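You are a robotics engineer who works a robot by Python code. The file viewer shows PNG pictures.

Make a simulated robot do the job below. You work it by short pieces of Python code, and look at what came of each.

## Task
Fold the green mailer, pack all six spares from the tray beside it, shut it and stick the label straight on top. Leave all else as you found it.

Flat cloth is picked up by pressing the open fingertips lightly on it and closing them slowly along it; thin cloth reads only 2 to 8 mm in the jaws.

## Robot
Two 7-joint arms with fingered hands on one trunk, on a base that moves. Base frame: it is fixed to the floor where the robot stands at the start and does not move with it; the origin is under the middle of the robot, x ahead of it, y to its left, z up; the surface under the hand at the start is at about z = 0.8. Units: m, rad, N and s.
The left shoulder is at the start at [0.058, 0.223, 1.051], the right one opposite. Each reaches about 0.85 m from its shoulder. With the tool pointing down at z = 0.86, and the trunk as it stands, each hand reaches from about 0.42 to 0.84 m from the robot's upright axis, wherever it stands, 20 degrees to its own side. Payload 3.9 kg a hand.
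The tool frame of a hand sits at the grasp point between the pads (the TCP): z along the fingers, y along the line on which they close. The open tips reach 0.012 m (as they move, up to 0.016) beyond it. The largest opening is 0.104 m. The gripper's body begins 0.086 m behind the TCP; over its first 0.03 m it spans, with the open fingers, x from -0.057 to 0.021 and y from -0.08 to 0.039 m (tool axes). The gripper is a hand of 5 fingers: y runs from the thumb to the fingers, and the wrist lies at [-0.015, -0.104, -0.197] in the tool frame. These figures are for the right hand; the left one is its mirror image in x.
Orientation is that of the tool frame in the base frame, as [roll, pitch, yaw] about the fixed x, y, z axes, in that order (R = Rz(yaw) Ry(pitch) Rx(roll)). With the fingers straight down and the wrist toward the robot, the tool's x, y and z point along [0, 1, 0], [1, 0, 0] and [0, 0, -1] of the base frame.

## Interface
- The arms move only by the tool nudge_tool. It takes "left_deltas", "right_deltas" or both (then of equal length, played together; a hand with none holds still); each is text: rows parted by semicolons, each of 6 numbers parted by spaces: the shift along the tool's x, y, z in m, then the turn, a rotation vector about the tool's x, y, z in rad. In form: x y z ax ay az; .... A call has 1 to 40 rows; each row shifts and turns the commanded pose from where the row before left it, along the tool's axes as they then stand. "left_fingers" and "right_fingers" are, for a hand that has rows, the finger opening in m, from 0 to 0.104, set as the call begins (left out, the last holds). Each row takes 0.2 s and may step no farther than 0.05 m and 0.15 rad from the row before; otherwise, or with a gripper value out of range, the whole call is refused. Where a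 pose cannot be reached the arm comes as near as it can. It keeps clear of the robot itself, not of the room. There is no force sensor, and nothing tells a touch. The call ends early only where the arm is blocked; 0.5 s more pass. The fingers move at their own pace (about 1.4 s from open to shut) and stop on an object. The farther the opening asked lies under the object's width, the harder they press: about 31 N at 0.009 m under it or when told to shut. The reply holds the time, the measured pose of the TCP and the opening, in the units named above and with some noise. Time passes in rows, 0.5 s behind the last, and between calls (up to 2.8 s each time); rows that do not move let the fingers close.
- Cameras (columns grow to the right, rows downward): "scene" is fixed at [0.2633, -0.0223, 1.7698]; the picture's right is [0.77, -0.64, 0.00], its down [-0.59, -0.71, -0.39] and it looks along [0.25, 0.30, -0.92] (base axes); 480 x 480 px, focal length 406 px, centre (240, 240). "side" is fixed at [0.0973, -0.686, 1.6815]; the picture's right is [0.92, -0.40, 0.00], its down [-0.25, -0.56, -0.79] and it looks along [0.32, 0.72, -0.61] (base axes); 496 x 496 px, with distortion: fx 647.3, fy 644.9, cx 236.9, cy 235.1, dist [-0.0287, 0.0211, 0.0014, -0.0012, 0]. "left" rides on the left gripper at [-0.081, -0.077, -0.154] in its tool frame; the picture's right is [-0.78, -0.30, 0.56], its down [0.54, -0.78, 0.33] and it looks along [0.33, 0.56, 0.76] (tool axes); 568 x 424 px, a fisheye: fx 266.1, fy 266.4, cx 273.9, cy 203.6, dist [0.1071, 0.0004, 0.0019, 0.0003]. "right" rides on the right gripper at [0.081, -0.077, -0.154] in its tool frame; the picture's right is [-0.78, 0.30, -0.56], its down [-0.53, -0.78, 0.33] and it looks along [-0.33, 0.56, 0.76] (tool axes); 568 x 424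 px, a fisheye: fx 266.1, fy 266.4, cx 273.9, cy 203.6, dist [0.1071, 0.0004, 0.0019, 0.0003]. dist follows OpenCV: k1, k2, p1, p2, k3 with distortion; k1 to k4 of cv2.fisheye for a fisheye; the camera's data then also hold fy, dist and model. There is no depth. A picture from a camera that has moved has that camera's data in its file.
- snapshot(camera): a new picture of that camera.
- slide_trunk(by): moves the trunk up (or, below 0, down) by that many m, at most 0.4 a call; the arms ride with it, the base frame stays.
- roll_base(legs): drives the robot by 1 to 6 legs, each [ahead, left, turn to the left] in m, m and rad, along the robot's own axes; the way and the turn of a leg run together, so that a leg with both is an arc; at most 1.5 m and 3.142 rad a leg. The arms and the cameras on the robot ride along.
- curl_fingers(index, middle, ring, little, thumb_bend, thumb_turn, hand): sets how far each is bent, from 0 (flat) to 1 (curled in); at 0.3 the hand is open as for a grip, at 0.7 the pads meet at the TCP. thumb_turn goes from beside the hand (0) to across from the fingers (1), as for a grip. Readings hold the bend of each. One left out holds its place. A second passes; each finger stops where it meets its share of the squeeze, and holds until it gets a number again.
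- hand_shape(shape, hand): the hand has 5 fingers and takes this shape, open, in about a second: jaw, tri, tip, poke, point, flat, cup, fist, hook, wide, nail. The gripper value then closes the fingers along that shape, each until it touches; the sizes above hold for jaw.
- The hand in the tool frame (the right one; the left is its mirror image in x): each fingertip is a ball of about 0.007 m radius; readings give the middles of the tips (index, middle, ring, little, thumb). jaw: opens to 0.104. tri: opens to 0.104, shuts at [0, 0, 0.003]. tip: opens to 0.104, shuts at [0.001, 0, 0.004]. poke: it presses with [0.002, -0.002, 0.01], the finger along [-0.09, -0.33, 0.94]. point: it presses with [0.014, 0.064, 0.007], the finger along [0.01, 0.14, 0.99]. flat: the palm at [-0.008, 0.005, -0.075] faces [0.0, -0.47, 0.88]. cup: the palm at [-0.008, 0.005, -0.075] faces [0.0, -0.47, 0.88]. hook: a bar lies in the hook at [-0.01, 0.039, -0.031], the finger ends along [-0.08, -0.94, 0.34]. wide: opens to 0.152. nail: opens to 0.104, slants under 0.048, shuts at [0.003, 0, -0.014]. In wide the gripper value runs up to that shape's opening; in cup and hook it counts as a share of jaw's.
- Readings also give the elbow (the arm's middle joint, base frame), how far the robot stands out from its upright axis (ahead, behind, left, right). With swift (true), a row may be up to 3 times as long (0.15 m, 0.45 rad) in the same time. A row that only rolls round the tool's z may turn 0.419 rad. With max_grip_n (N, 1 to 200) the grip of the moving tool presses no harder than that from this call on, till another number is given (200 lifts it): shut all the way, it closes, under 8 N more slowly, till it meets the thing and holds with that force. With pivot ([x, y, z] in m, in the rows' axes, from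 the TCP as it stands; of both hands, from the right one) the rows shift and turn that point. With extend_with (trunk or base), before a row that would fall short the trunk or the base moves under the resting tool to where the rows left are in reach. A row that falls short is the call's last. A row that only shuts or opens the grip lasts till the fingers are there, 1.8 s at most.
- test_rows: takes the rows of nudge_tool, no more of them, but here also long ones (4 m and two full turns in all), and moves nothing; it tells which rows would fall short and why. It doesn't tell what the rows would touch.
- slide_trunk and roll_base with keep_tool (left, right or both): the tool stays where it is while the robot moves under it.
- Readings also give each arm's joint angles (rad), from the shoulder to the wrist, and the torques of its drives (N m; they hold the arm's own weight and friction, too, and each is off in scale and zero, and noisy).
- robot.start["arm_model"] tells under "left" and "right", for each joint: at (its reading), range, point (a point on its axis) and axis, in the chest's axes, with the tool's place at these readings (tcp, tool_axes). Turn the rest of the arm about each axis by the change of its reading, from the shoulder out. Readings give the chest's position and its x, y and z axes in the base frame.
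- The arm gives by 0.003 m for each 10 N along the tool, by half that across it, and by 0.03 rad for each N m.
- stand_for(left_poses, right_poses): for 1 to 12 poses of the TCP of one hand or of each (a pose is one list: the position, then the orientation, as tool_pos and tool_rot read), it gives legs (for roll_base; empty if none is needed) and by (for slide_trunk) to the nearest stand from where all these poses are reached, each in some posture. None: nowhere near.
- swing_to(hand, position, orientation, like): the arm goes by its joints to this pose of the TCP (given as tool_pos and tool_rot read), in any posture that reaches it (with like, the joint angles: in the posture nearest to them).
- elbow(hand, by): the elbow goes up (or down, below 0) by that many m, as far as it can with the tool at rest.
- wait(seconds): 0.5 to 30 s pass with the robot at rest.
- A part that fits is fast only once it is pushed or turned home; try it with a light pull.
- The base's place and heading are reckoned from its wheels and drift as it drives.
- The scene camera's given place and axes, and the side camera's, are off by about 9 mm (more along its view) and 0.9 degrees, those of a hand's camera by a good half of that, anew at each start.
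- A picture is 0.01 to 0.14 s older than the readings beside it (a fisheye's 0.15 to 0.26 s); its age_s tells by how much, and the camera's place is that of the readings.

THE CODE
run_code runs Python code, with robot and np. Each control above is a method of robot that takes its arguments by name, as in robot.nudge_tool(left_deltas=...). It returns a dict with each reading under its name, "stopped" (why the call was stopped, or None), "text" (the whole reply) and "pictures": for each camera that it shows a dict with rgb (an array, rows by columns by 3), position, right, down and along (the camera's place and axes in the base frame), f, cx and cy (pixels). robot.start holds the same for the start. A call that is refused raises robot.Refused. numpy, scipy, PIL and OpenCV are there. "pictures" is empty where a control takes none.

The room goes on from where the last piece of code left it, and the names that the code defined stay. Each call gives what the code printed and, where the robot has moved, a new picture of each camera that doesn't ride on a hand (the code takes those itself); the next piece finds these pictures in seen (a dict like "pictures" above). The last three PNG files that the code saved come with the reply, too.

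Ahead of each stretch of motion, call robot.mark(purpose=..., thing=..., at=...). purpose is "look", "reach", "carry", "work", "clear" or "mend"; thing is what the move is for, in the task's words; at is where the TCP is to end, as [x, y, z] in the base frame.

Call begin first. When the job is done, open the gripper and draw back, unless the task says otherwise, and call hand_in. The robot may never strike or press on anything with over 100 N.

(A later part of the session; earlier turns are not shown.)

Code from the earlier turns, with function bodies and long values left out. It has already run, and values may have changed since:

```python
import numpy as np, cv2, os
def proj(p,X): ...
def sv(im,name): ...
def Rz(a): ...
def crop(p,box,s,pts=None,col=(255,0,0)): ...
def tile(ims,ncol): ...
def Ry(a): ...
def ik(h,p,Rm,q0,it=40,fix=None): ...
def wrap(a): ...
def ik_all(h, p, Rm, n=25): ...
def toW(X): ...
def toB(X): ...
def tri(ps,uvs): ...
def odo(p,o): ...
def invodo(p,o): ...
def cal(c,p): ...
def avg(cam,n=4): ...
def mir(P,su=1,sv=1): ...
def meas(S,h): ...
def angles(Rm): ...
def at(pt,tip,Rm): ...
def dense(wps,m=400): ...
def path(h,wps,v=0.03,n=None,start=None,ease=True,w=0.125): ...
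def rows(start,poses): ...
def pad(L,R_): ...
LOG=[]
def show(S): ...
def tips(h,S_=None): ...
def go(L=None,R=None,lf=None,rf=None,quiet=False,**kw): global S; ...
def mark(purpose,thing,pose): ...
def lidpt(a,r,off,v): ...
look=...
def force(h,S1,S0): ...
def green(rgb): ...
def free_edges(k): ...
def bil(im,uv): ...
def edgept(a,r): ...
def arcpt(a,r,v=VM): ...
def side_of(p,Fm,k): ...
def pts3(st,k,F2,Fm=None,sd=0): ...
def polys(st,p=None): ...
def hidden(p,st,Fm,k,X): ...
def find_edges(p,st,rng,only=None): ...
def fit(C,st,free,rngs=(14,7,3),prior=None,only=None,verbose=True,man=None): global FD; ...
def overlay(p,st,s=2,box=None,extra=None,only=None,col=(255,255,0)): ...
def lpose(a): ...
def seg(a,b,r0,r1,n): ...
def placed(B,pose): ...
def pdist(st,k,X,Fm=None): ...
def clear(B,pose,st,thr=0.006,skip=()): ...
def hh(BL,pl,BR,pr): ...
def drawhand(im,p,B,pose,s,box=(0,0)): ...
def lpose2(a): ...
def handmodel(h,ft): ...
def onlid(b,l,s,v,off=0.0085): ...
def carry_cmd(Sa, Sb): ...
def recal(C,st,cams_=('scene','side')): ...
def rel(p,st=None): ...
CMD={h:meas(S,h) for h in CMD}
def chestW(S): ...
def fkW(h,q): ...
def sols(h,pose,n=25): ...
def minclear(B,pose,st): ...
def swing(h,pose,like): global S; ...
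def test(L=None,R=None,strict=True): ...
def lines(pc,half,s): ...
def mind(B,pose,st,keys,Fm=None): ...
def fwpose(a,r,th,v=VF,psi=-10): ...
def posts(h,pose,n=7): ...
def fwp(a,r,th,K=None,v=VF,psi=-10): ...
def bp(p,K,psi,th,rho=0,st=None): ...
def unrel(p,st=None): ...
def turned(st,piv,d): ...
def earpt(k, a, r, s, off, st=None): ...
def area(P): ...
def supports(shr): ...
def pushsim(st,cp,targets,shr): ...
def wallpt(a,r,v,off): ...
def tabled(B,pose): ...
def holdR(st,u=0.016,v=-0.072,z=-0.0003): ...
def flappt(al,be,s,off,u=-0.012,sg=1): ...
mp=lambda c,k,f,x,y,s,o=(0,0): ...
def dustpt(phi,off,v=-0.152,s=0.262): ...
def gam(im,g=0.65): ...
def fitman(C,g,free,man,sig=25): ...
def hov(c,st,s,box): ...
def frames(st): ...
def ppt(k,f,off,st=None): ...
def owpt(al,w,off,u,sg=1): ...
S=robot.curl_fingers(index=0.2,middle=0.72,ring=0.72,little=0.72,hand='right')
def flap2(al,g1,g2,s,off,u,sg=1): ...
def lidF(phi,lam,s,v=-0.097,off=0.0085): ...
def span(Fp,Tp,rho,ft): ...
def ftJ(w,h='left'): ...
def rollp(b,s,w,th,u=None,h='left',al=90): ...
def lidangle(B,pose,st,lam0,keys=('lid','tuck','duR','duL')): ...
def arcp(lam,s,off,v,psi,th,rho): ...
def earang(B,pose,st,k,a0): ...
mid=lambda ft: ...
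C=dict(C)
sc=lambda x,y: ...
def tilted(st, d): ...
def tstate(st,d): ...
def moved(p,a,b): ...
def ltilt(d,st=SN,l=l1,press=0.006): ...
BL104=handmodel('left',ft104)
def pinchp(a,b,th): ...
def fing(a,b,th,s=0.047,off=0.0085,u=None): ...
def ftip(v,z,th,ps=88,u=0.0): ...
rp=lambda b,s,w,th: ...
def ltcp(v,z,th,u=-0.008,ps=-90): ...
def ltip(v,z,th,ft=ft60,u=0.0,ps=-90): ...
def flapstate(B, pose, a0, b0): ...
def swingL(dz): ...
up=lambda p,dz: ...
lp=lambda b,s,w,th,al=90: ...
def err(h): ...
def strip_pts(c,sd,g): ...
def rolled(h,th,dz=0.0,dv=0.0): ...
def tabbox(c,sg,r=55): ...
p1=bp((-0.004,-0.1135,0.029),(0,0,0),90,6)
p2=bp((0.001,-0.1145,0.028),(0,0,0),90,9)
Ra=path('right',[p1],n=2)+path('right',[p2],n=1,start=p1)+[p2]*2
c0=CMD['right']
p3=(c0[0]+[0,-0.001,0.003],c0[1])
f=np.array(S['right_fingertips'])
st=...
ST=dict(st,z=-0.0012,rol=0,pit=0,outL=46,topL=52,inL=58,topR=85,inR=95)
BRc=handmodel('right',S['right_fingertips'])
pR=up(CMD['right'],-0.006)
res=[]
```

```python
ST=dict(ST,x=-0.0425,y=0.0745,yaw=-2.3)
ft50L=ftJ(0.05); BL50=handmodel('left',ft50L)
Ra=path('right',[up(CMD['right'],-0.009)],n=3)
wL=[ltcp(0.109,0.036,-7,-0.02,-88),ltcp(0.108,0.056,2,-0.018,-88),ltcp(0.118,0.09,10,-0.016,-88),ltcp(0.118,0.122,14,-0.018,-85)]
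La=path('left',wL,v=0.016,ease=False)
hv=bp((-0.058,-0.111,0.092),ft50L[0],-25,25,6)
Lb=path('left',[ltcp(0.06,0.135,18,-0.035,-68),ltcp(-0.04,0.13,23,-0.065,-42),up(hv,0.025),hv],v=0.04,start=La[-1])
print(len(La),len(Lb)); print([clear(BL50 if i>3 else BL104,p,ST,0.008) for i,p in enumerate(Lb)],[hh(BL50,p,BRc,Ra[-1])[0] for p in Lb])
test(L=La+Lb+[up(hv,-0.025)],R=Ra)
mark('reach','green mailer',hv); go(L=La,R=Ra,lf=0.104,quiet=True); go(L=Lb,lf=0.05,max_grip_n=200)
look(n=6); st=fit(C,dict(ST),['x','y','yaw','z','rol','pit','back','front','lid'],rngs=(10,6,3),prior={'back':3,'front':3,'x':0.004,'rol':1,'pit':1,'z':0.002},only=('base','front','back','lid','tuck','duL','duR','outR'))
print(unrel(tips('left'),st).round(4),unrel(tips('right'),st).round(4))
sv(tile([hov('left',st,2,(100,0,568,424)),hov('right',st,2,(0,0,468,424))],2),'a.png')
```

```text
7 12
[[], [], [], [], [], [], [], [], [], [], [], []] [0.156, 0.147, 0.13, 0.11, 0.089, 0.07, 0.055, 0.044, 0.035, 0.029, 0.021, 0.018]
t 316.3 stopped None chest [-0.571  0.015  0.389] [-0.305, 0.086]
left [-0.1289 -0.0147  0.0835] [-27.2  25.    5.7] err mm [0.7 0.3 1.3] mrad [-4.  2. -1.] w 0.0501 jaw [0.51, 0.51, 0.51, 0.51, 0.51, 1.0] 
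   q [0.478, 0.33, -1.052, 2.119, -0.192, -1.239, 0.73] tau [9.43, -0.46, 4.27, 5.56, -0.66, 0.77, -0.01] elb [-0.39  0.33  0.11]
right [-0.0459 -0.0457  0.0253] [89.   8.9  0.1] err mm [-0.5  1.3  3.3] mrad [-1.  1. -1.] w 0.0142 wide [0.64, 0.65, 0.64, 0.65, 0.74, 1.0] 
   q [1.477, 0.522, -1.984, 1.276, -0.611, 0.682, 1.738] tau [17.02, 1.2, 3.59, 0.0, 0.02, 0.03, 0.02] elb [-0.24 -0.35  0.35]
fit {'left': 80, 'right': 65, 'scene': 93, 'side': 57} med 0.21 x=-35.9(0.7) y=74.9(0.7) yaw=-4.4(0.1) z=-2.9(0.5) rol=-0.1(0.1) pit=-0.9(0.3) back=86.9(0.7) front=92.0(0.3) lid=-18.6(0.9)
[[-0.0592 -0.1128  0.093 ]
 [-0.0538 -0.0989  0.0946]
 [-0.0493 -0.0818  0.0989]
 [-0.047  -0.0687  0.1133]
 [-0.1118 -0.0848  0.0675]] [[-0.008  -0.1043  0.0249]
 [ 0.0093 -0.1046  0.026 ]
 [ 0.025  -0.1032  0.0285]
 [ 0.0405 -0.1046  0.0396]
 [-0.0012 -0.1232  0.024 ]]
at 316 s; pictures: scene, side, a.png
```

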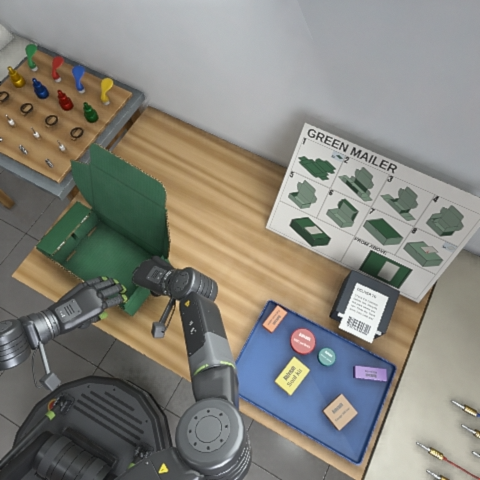

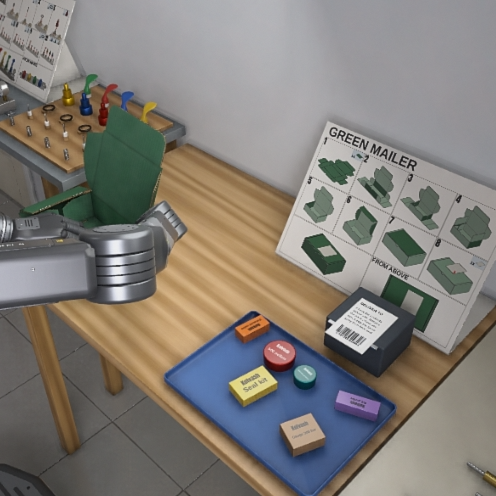

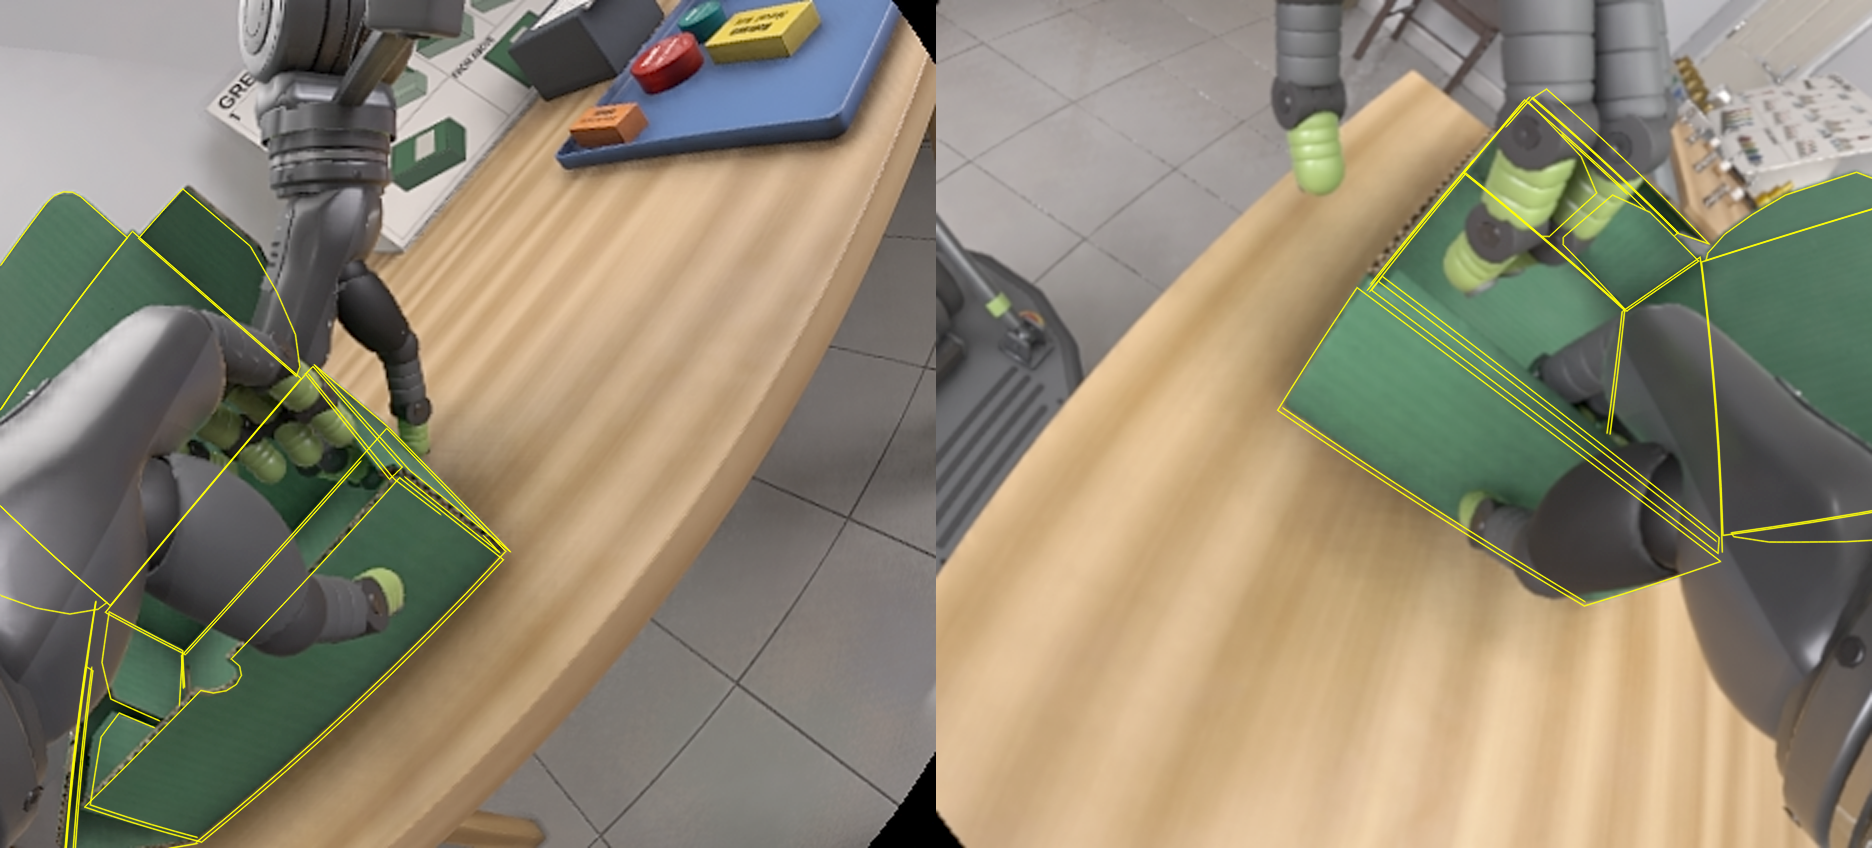

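```python
ST=dict(st); tp=tips('left')[0]; r=unrel(tp)
ex=[[rel((r[0],r[1],z)) for z in(r[2],0.074)],[rel((r[0],v,0.074)) for v in(-0.1105,-0.1198)]]
def bx(c,P,r):
    x0,y0=(proj(C[c],toB(P))[0]-r).astype(int); return (x0,y0,x0+2*r,y0+2*r)
ims=[]
for c in('left','right'):
    b=bx(c,tp-[0,0,0.012],40); ims+=[gam(crop(C[c],b,11),0.6),gam(overlay(C[c],ST,11,b,extra=ex,only=('topR','outR','inR','front')),0.6)]
sv(tile(ims,2),'a.png'); print({c:np.round(FD[c]*1000,1) for c in FD})
```

```text
{'left': array([-0.4, -0.1, -0.1,  0.2, -0.7, -0.1]), 'right': array([-0.3, -0.1, -0. , -0.2, -0.3,  0.5]), 'scene': array([ 0.1,  0. ,  0.1,  0.1,  0.3, -0.2]), 'side': array([ 0.1,  0. , -0. ,  0. ,  0.5,  0. ])}
at 316 s; pictures: a.png
```

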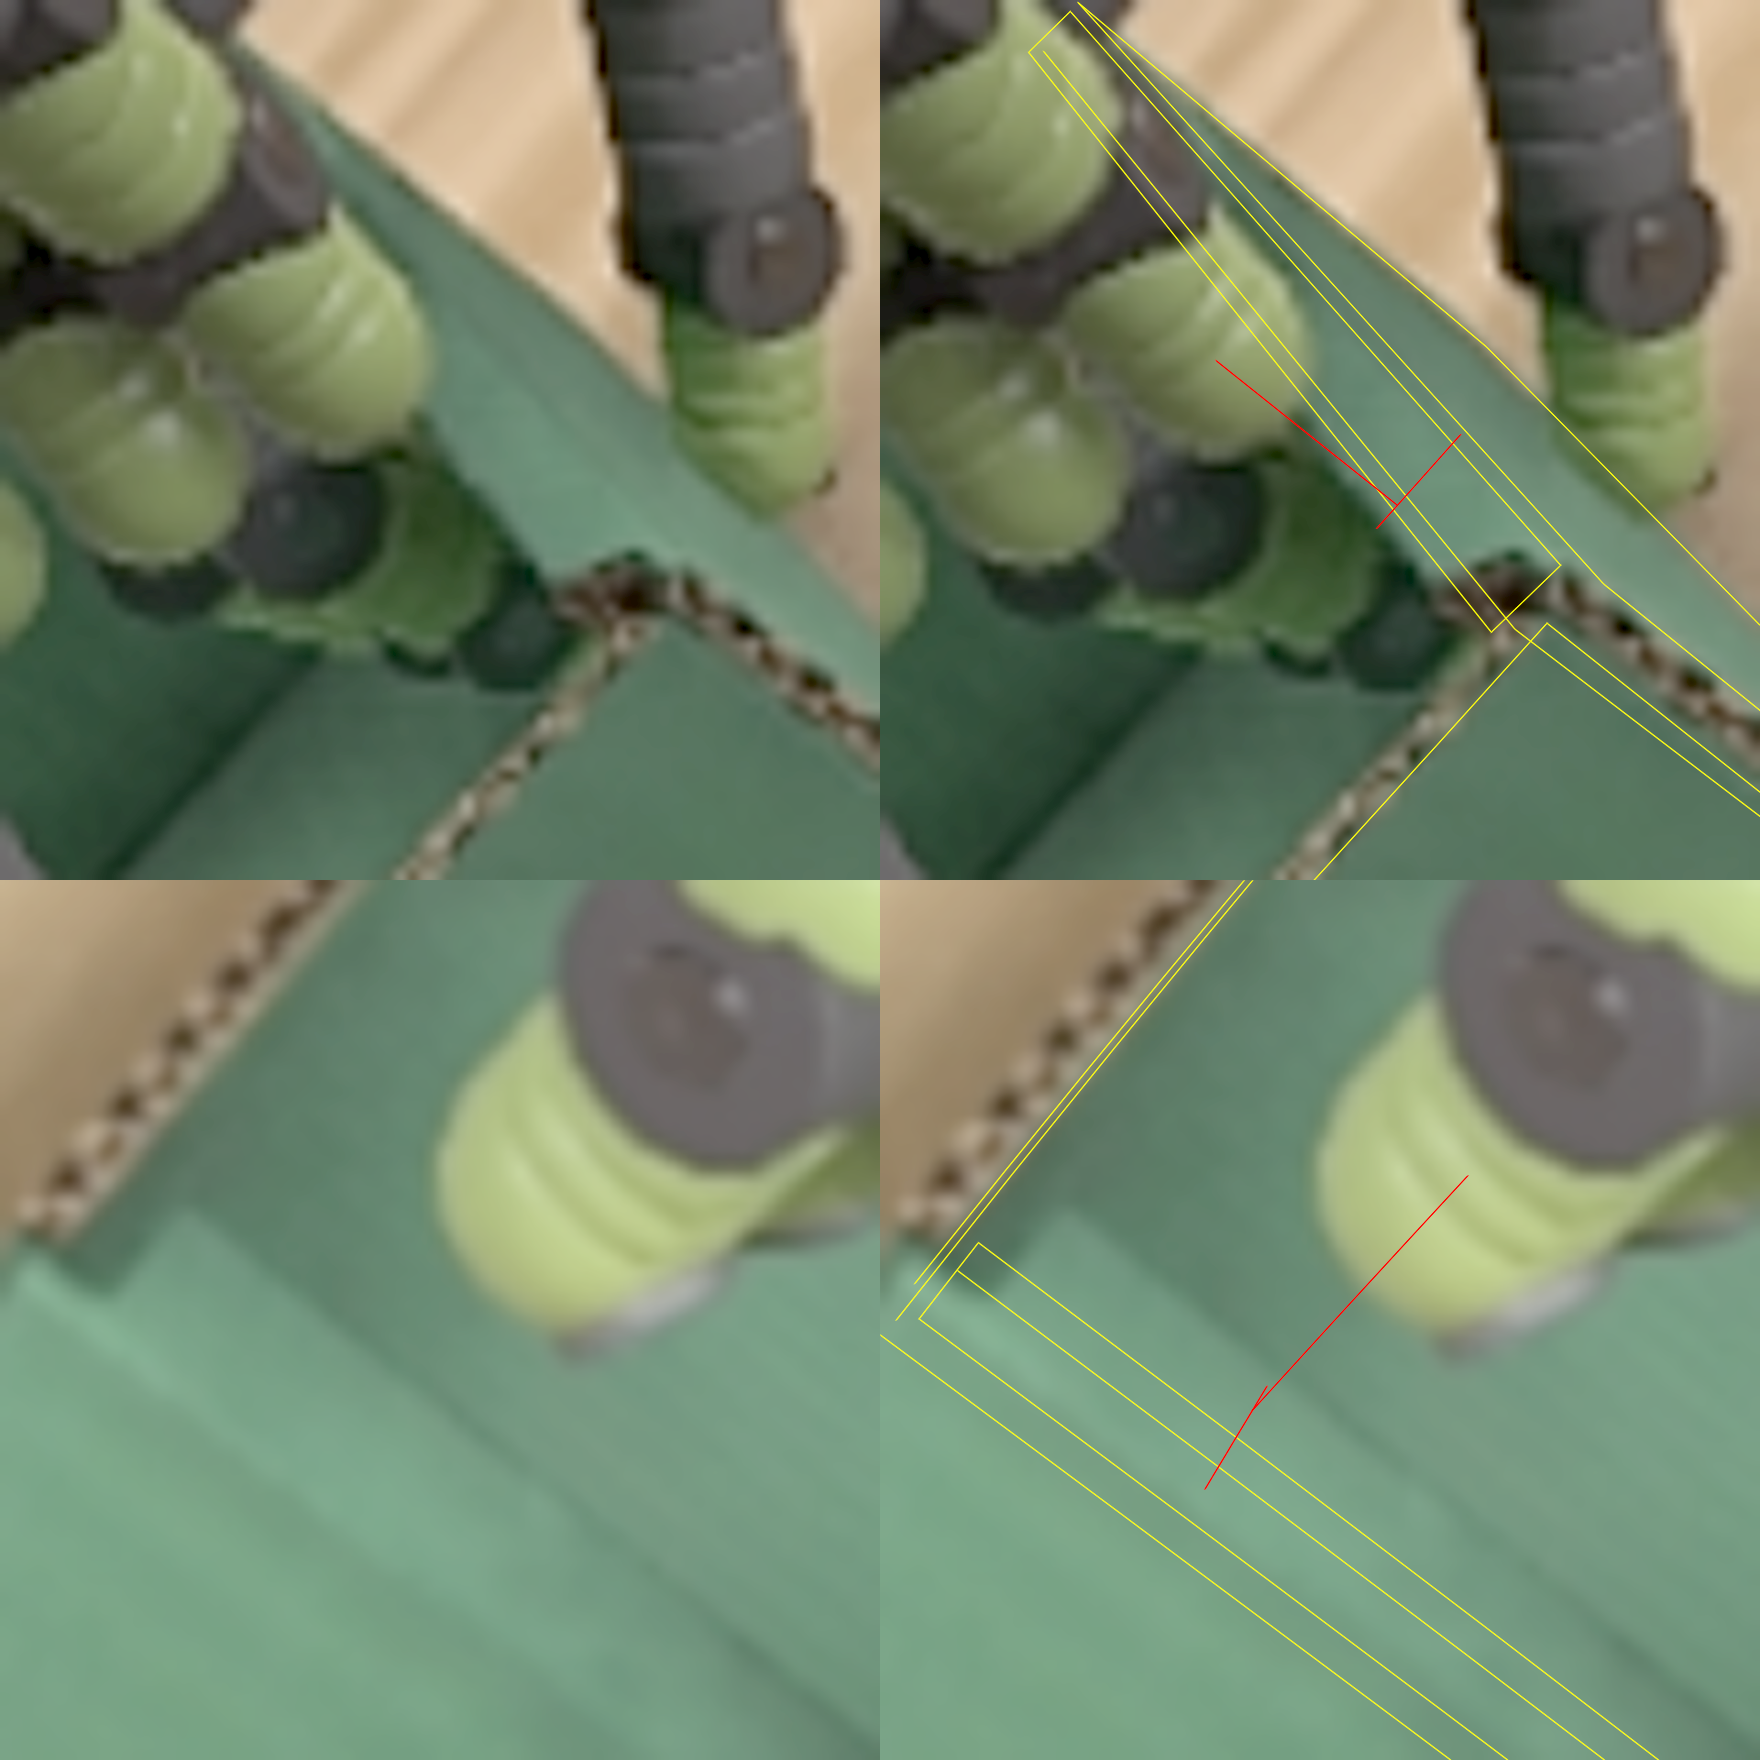

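```python
Cb=dict(C); KI=np.array(S['left_fingertips'][0]); e0=err('left'); print(e0)
Rh=CMD['left'][1]; tp0=CMD['left'][0]+Rh@KI; dv=Rz(np.radians(ST['yaw']))@[0,1,0]
p1=at(tp0+dv*0.0012+[0,0,-0.007],KI,Rh); p2=at(tp0+dv*0.003+[0,0,-0.026],KI,Rh)
La=path('left',[p1],n=2)+path('left',[p2],n=4,start=p1)+[p2]
test(L=La); mark('work','green mailer',p2); Sb=S
go(L=La,R=[CMD['right']],rf=0.0,max_grip_n=7); print(force('left',S,Sb),force('right',S,Sb),S['left_fingertips'][0],np.array(S['right_fingertips'])[:,1])
look(n=6); print(unrel(tips('left'))[0].round(4))
ims=[]
for c in('left','right'):
    b=bx(c,rel((-0.06,-0.113,0.074)),45); ims+=[gam(crop(Cb[c],b,10),0.6),gam(crop(C[c],b,10),0.6)]
sv(tile(ims,2),'a.png')
```

```text
[0.00071888 0.00030704 0.00128334]
t 318.1 stopped None chest [-0.572  0.016  0.39 ] [-0.305, 0.086]
left [-0.1313 -0.0124  0.0682] [-27.6  26.9   5.5] err mm [-1.8 -0.4 12. ] mrad [-22. -26.  -9.] w 0.0518 jaw [0.48, 0.51, 0.51, 0.51, 0.51, 1.0] 
   q [0.433, 0.353, -1.058, 2.096, -0.253, -1.15, 0.761] tau [3.49, 2.92, 1.4, -1.58, 0.89, -1.37, -0.2] elb [-0.4   0.34  0.11]
right [-0.0471 -0.0451  0.0243] [88.9  8.8  0.1] err mm [-1.7  1.9  2.3] mrad [-3.  1. -2.] w 0.0146 wide [0.63, 0.64, 0.64, 0.65, 0.73, 1.0] 
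   q [1.473, 0.522, -1.984, 1.271, -0.611, 0.682, 1.737] tau [17.86, 0.43, 4.12, 0.83, 0.36, 0.46, 0.12] elb [-0.24 -0.35  0.35]
[  3.5  -0.2 -17.3] [-2.1  0.1  2.7] [-0.006, 0.0346, 0.0044] [ 0.0168  0.0157  0.0163  0.016  -0.0038]
[-0.0601 -0.1125  0.0794]
at 318 s; pictures: scene, side, a.png
```

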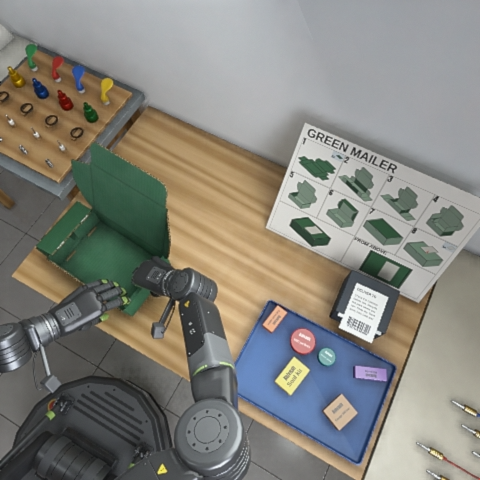

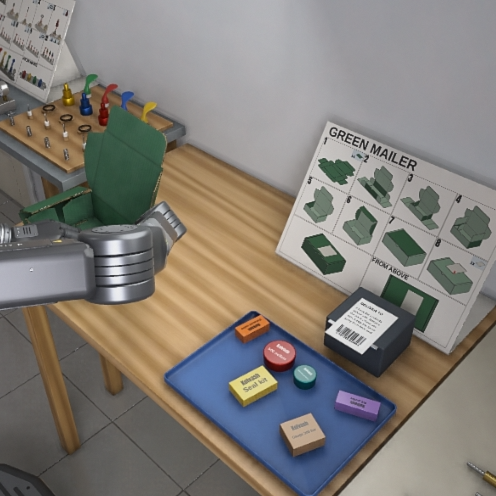

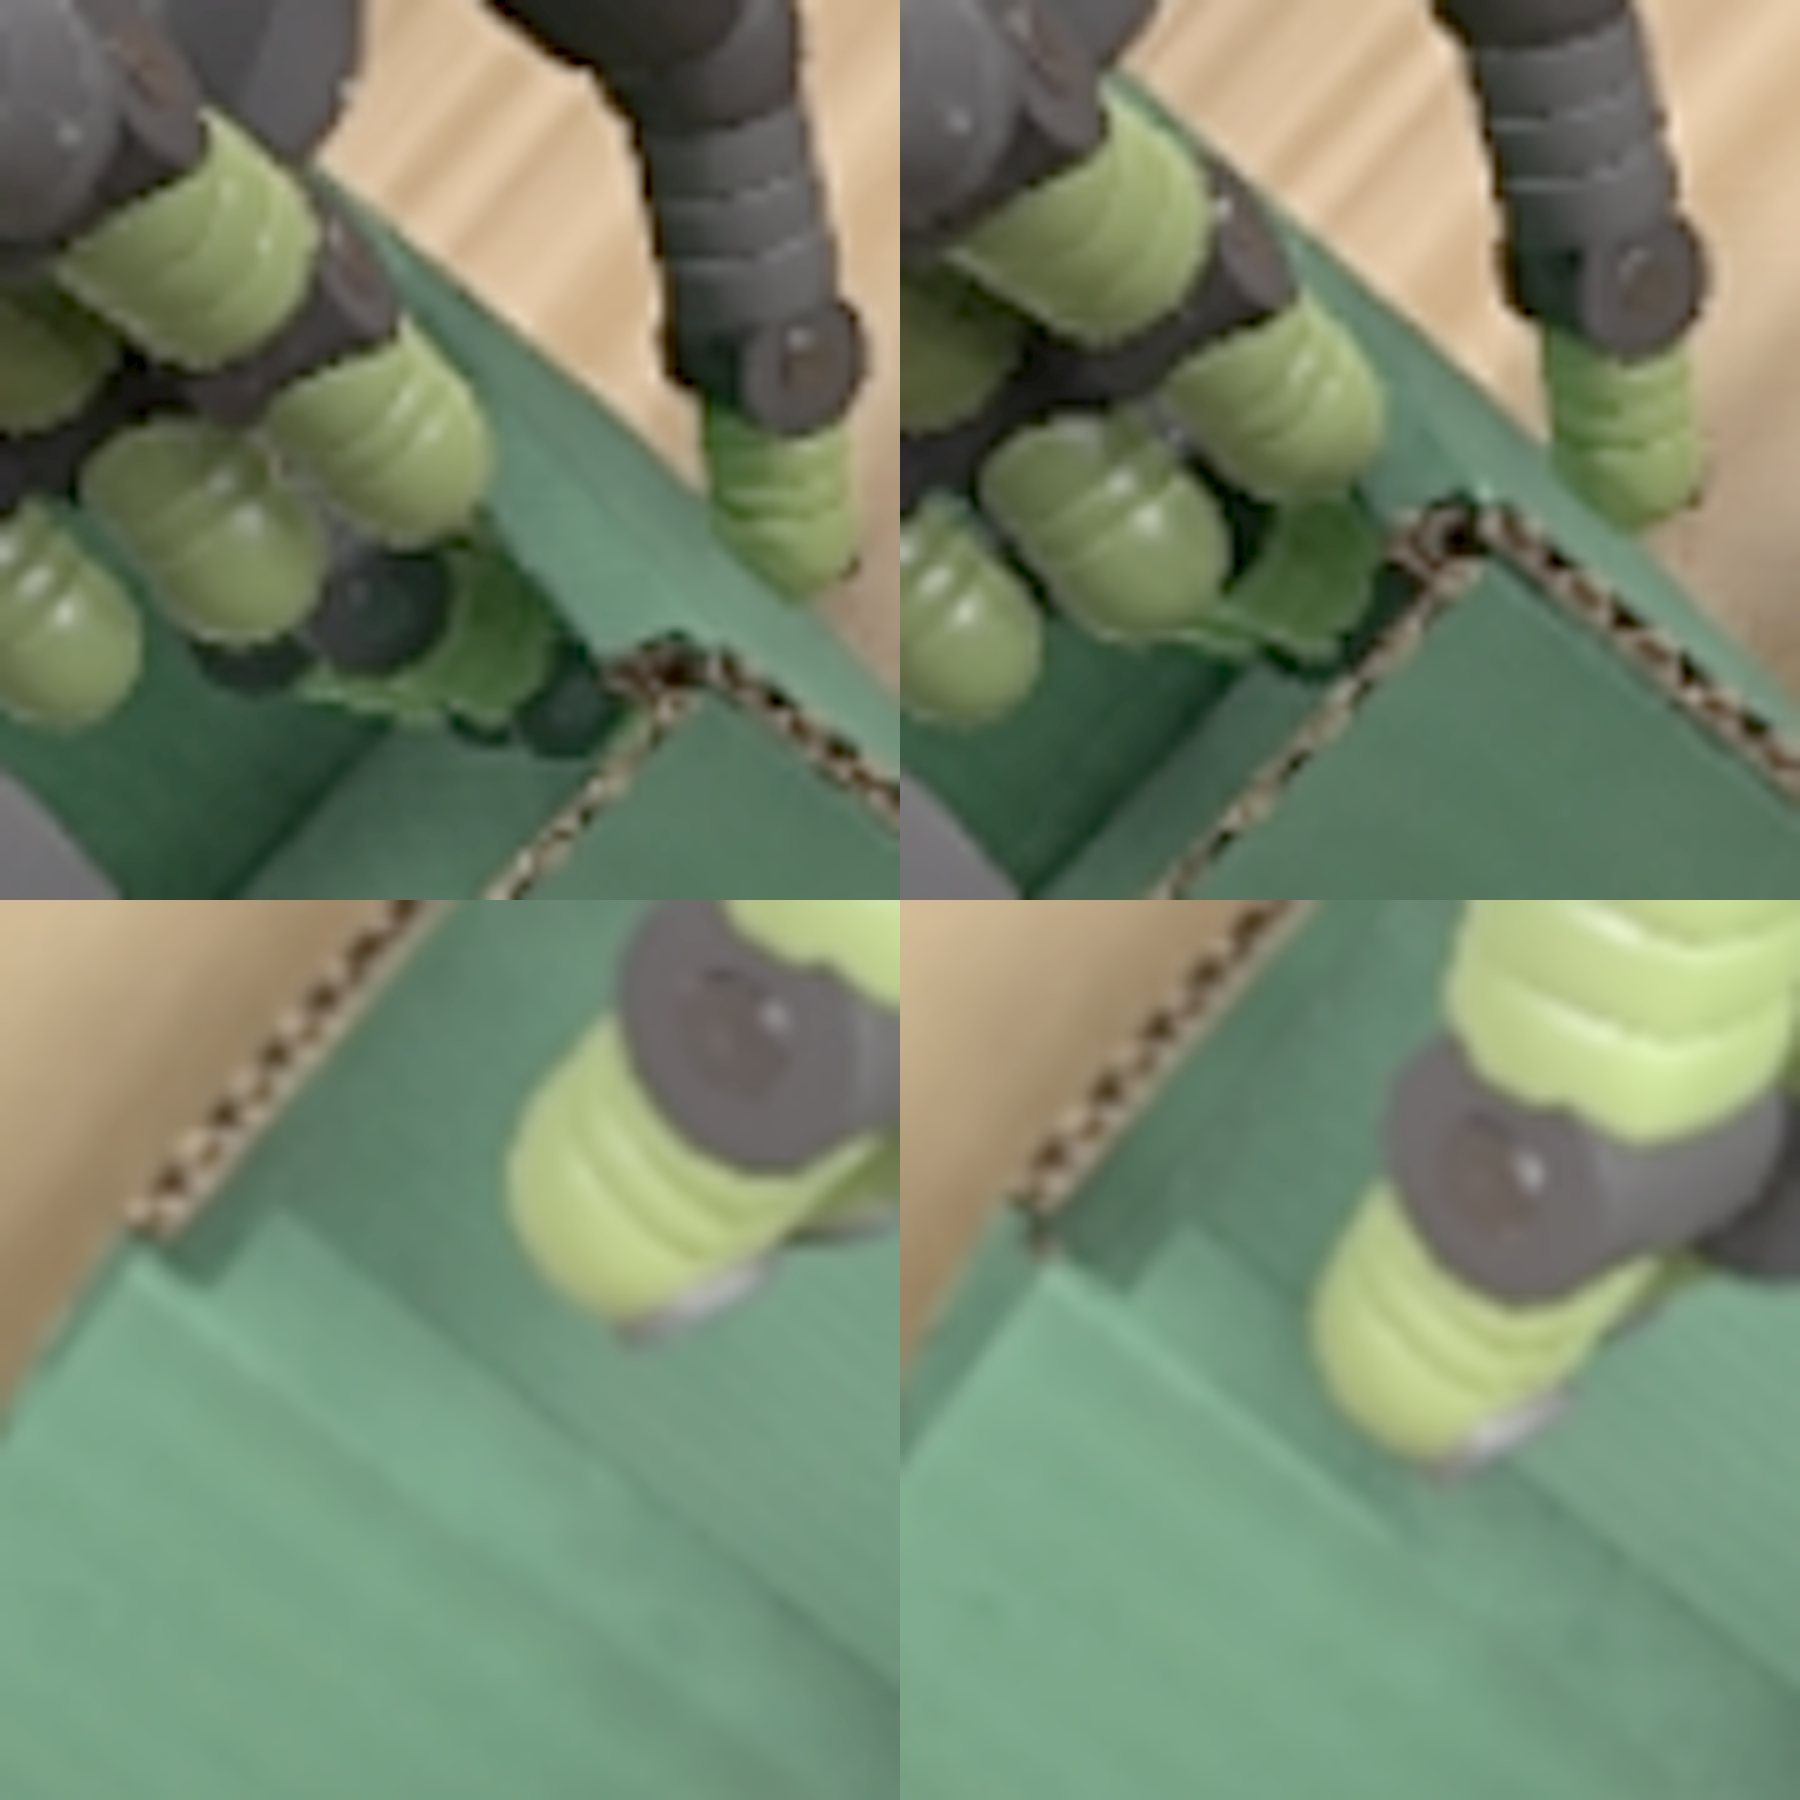

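```python
rm=meas(S,'right'); r1=(rm[0]+rm[1]@[0,0.006,0]+[0.001,-0.0005,-0.001],CMD['right'][1])
p3=up(CMD['left'],-0.002)
mark('work','green mailer',p3); go(L=[p3,p3],R=path('right',[r1],n=2),rf=0.024,max_grip_n=200,quiet=True); print(force('left',S,Sb),unrel(tips('left'))[0].round(4))
p4=up(p3,0.017); p5=up(p3,0.032)
mark('clear','green mailer',p5); go(L=path('left',[p4],n=4)+[p5])
Cb=dict(C); look(n=6); st=fit(C,dict(ST,topR=90,inR=90,front=87,back=85),['x','y','yaw','back','front','lid'],rngs=(10,6,3),prior={'back':3,'front':3,'x':0.004},only=('base','front','back','lid','tuck','duL','duR','outR'))
print(unrel(tips('right'),st).round(4))
ims=[]
for c in('left','right'):
    b=bx(c,rel((-0.06,-0.105,0.06)),55); ims+=[gam(crop(Cb[c],b,8),0.6),gam(crop(C[c],b,8),0.6)]
sv(tile(ims,2),'a.png')
```

```text
[ -0.9   0.4 -19.7] [-0.0593 -0.1116  0.0799]
t 321.5 stopped None chest [-0.57   0.016  0.389] [-0.305, 0.086]
left [-0.1294 -0.0102  0.0865] [-27.4  25.1   5.8] err mm [-0.   1.8  0.3] mrad [-4. -1. -3.] w 0.0491 jaw [0.53, 0.51, 0.51, 0.51, 0.51, 1.0] 
   q [0.473, 0.33, -1.037, 2.133, -0.183, -1.246, 0.712] tau [9.31, -1.5, 4.02, 5.39, -0.65, 0.64, -0.02] elb [-0.39  0.33  0.11]
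right [-0.0461 -0.0376  0.0254] [88.9  8.7  0.1] err mm [-0.1  2.1  1.2] mrad [-4.  2. -2.] w 0.0176 wide [0.63, 0.64, 0.62, 0.61, 0.65, 1.0] 
   q [1.48, 0.506, -1.99, 1.276, -0.613, 0.672, 1.754] tau [19.47, 0.0, 5.48, -0.26, 0.48, -0.05, 0.08] elb [-0.23 -0.35  0.35]
fit {'left': 81, 'right': 80, 'scene': 109, 'side': 56} med 0.2 x=-43.6(0.6) y=80.9(0.6) yaw=-0.9(0.1) back=81.7(0.7) front=87.3(0.4) lid=-19.4(0.8)
[[-0.0061 -0.1009  0.0244]
 [ 0.0104 -0.1028  0.0261]
 [ 0.0266 -0.1008  0.0281]
 [ 0.0423 -0.0999  0.0405]
 [-0.0004 -0.1247  0.0229]]
at 322 s; pictures: scene, side, a.png
```

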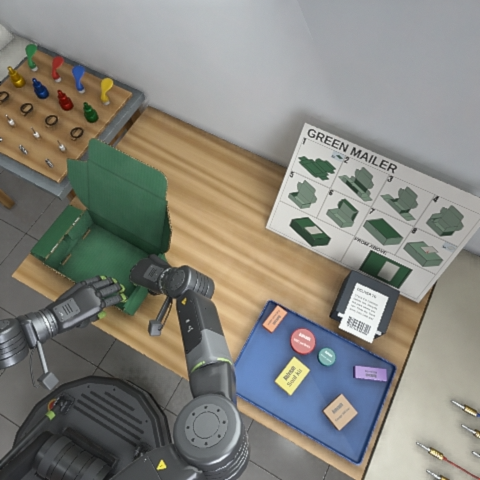

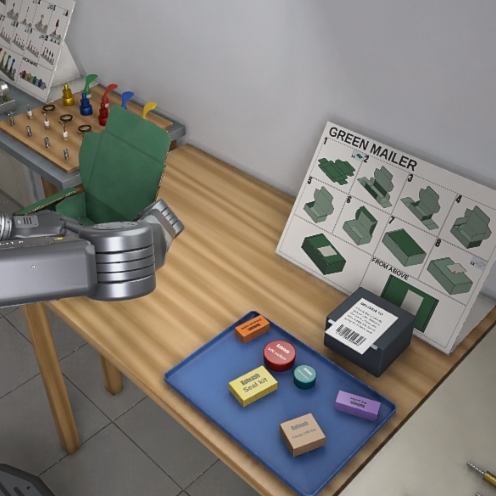

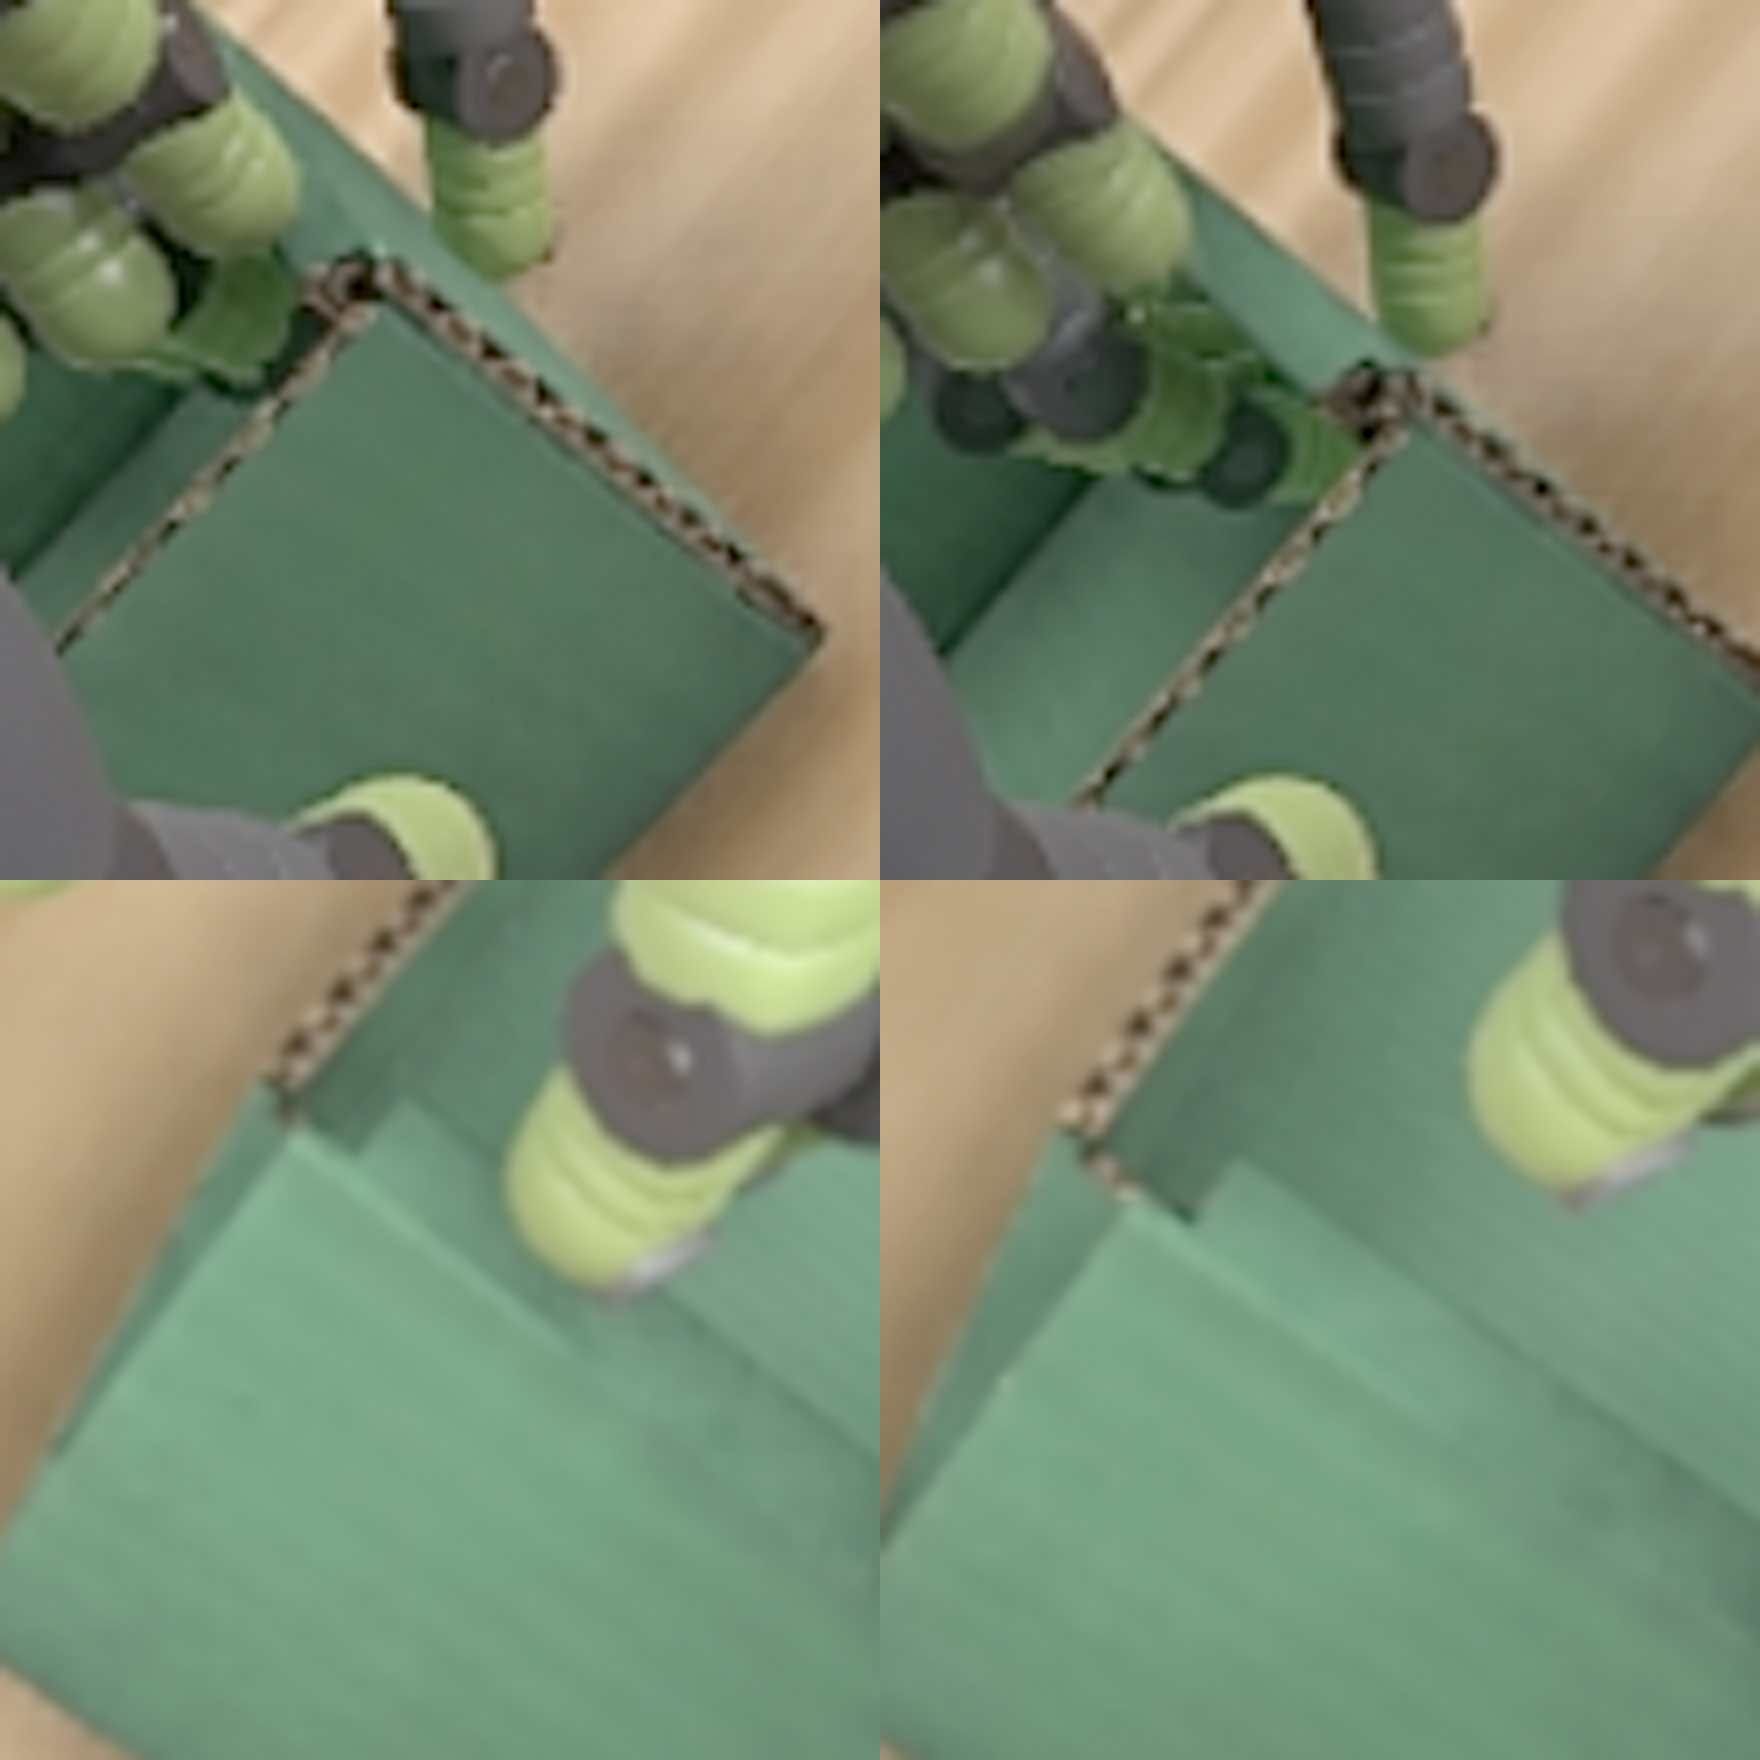

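```python
ST=dict(st); print(S['right_fingertips'],LOG[-2]['right_fingertips'],LOG[-2]['right_gripper_width'])
mark('clear','green mailer',CMD['right']); go(R=[CMD['right']]*2,rf=0.036)
Cb=dict(C); look(n=6); st=fit(C,dict(ST),['x','y','yaw','back','front','lid'],rngs=(10,6,3),prior={'back':3,'front':3,'x':0.004},only=('base','front','back','lid','tuck','duL','duR','outR'))
print(unrel(tips('right'),st).round(4))
ims=[]
for c in('left','right'):
    b=bx(c,rel((-0.04,-0.105,0.05)),55); ims+=[gam(crop(Cb[c],b,8),0.55),gam(crop(C[c],b,8),0.55)]
sv(tile(ims,2),'a.png')
```

```text
[[0.0056, 0.0173, 0.0037], [-0.0109, 0.0157, 0.0017], [-0.027, 0.018, 0.0], [-0.0427, 0.0208, -0.0122], [-0.0001, -0.0065, 0.0015]] [[0.0057, 0.0168, 0.0024], [-0.0109, 0.0157, 0.0017], [-0.027, 0.018, 0.0], [-0.0427, 0.0208, -0.0122], [0.0004, -0.0112, 0.002]] 0.0191
t 323.8 stopped None chest [-0.57   0.016  0.389] [-0.305, 0.086]
left [-0.1297 -0.0106  0.0865] [-27.4  25.1   5.8] err mm [-0.3  1.4  0.3] mrad [-4. -1. -3.] w 0.05 jaw [0.51, 0.51, 0.51, 0.51, 0.51, 1.0] 
   q [0.473, 0.328, -1.037, 2.133, -0.185, -1.248, 0.712] tau [8.88, -0.81, 4.16, 5.29, -0.64, 0.78, 0.01] elb [-0.39  0.33  0.11]
right [-0.047  -0.0386  0.026 ] [88.9  8.7  0.1] err mm [-1.   1.1  1.8] mrad [-4.  2. -2.] w 0.0343 wide [0.57, 0.56, 0.57, 0.56, 0.57, 1.0] 
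   q [1.482, 0.51, -1.991, 1.283, -0.614, 0.667, 1.758] tau [19.24, -0.14, 5.74, -0.16, 0.65, 0.01, 0.0] elb [-0.24 -0.35  0.35]
fit {'left': 78, 'right': 81, 'scene': 115, 'side': 55} med 0.24 x=-44.6(0.6) y=79.8(0.6) yaw=-1.1(0.1) back=81.8(0.7) front=88.2(0.4) lid=-19.5(0.8)
[[-0.0055 -0.0928  0.0262]
 [ 0.0108 -0.0938  0.0261]
 [ 0.0271 -0.0933  0.03  ]
 [ 0.0428 -0.0927  0.0426]
 [-0.0004 -0.1427  0.0198]]
at 324 s; pictures: scene, side, a.png
```

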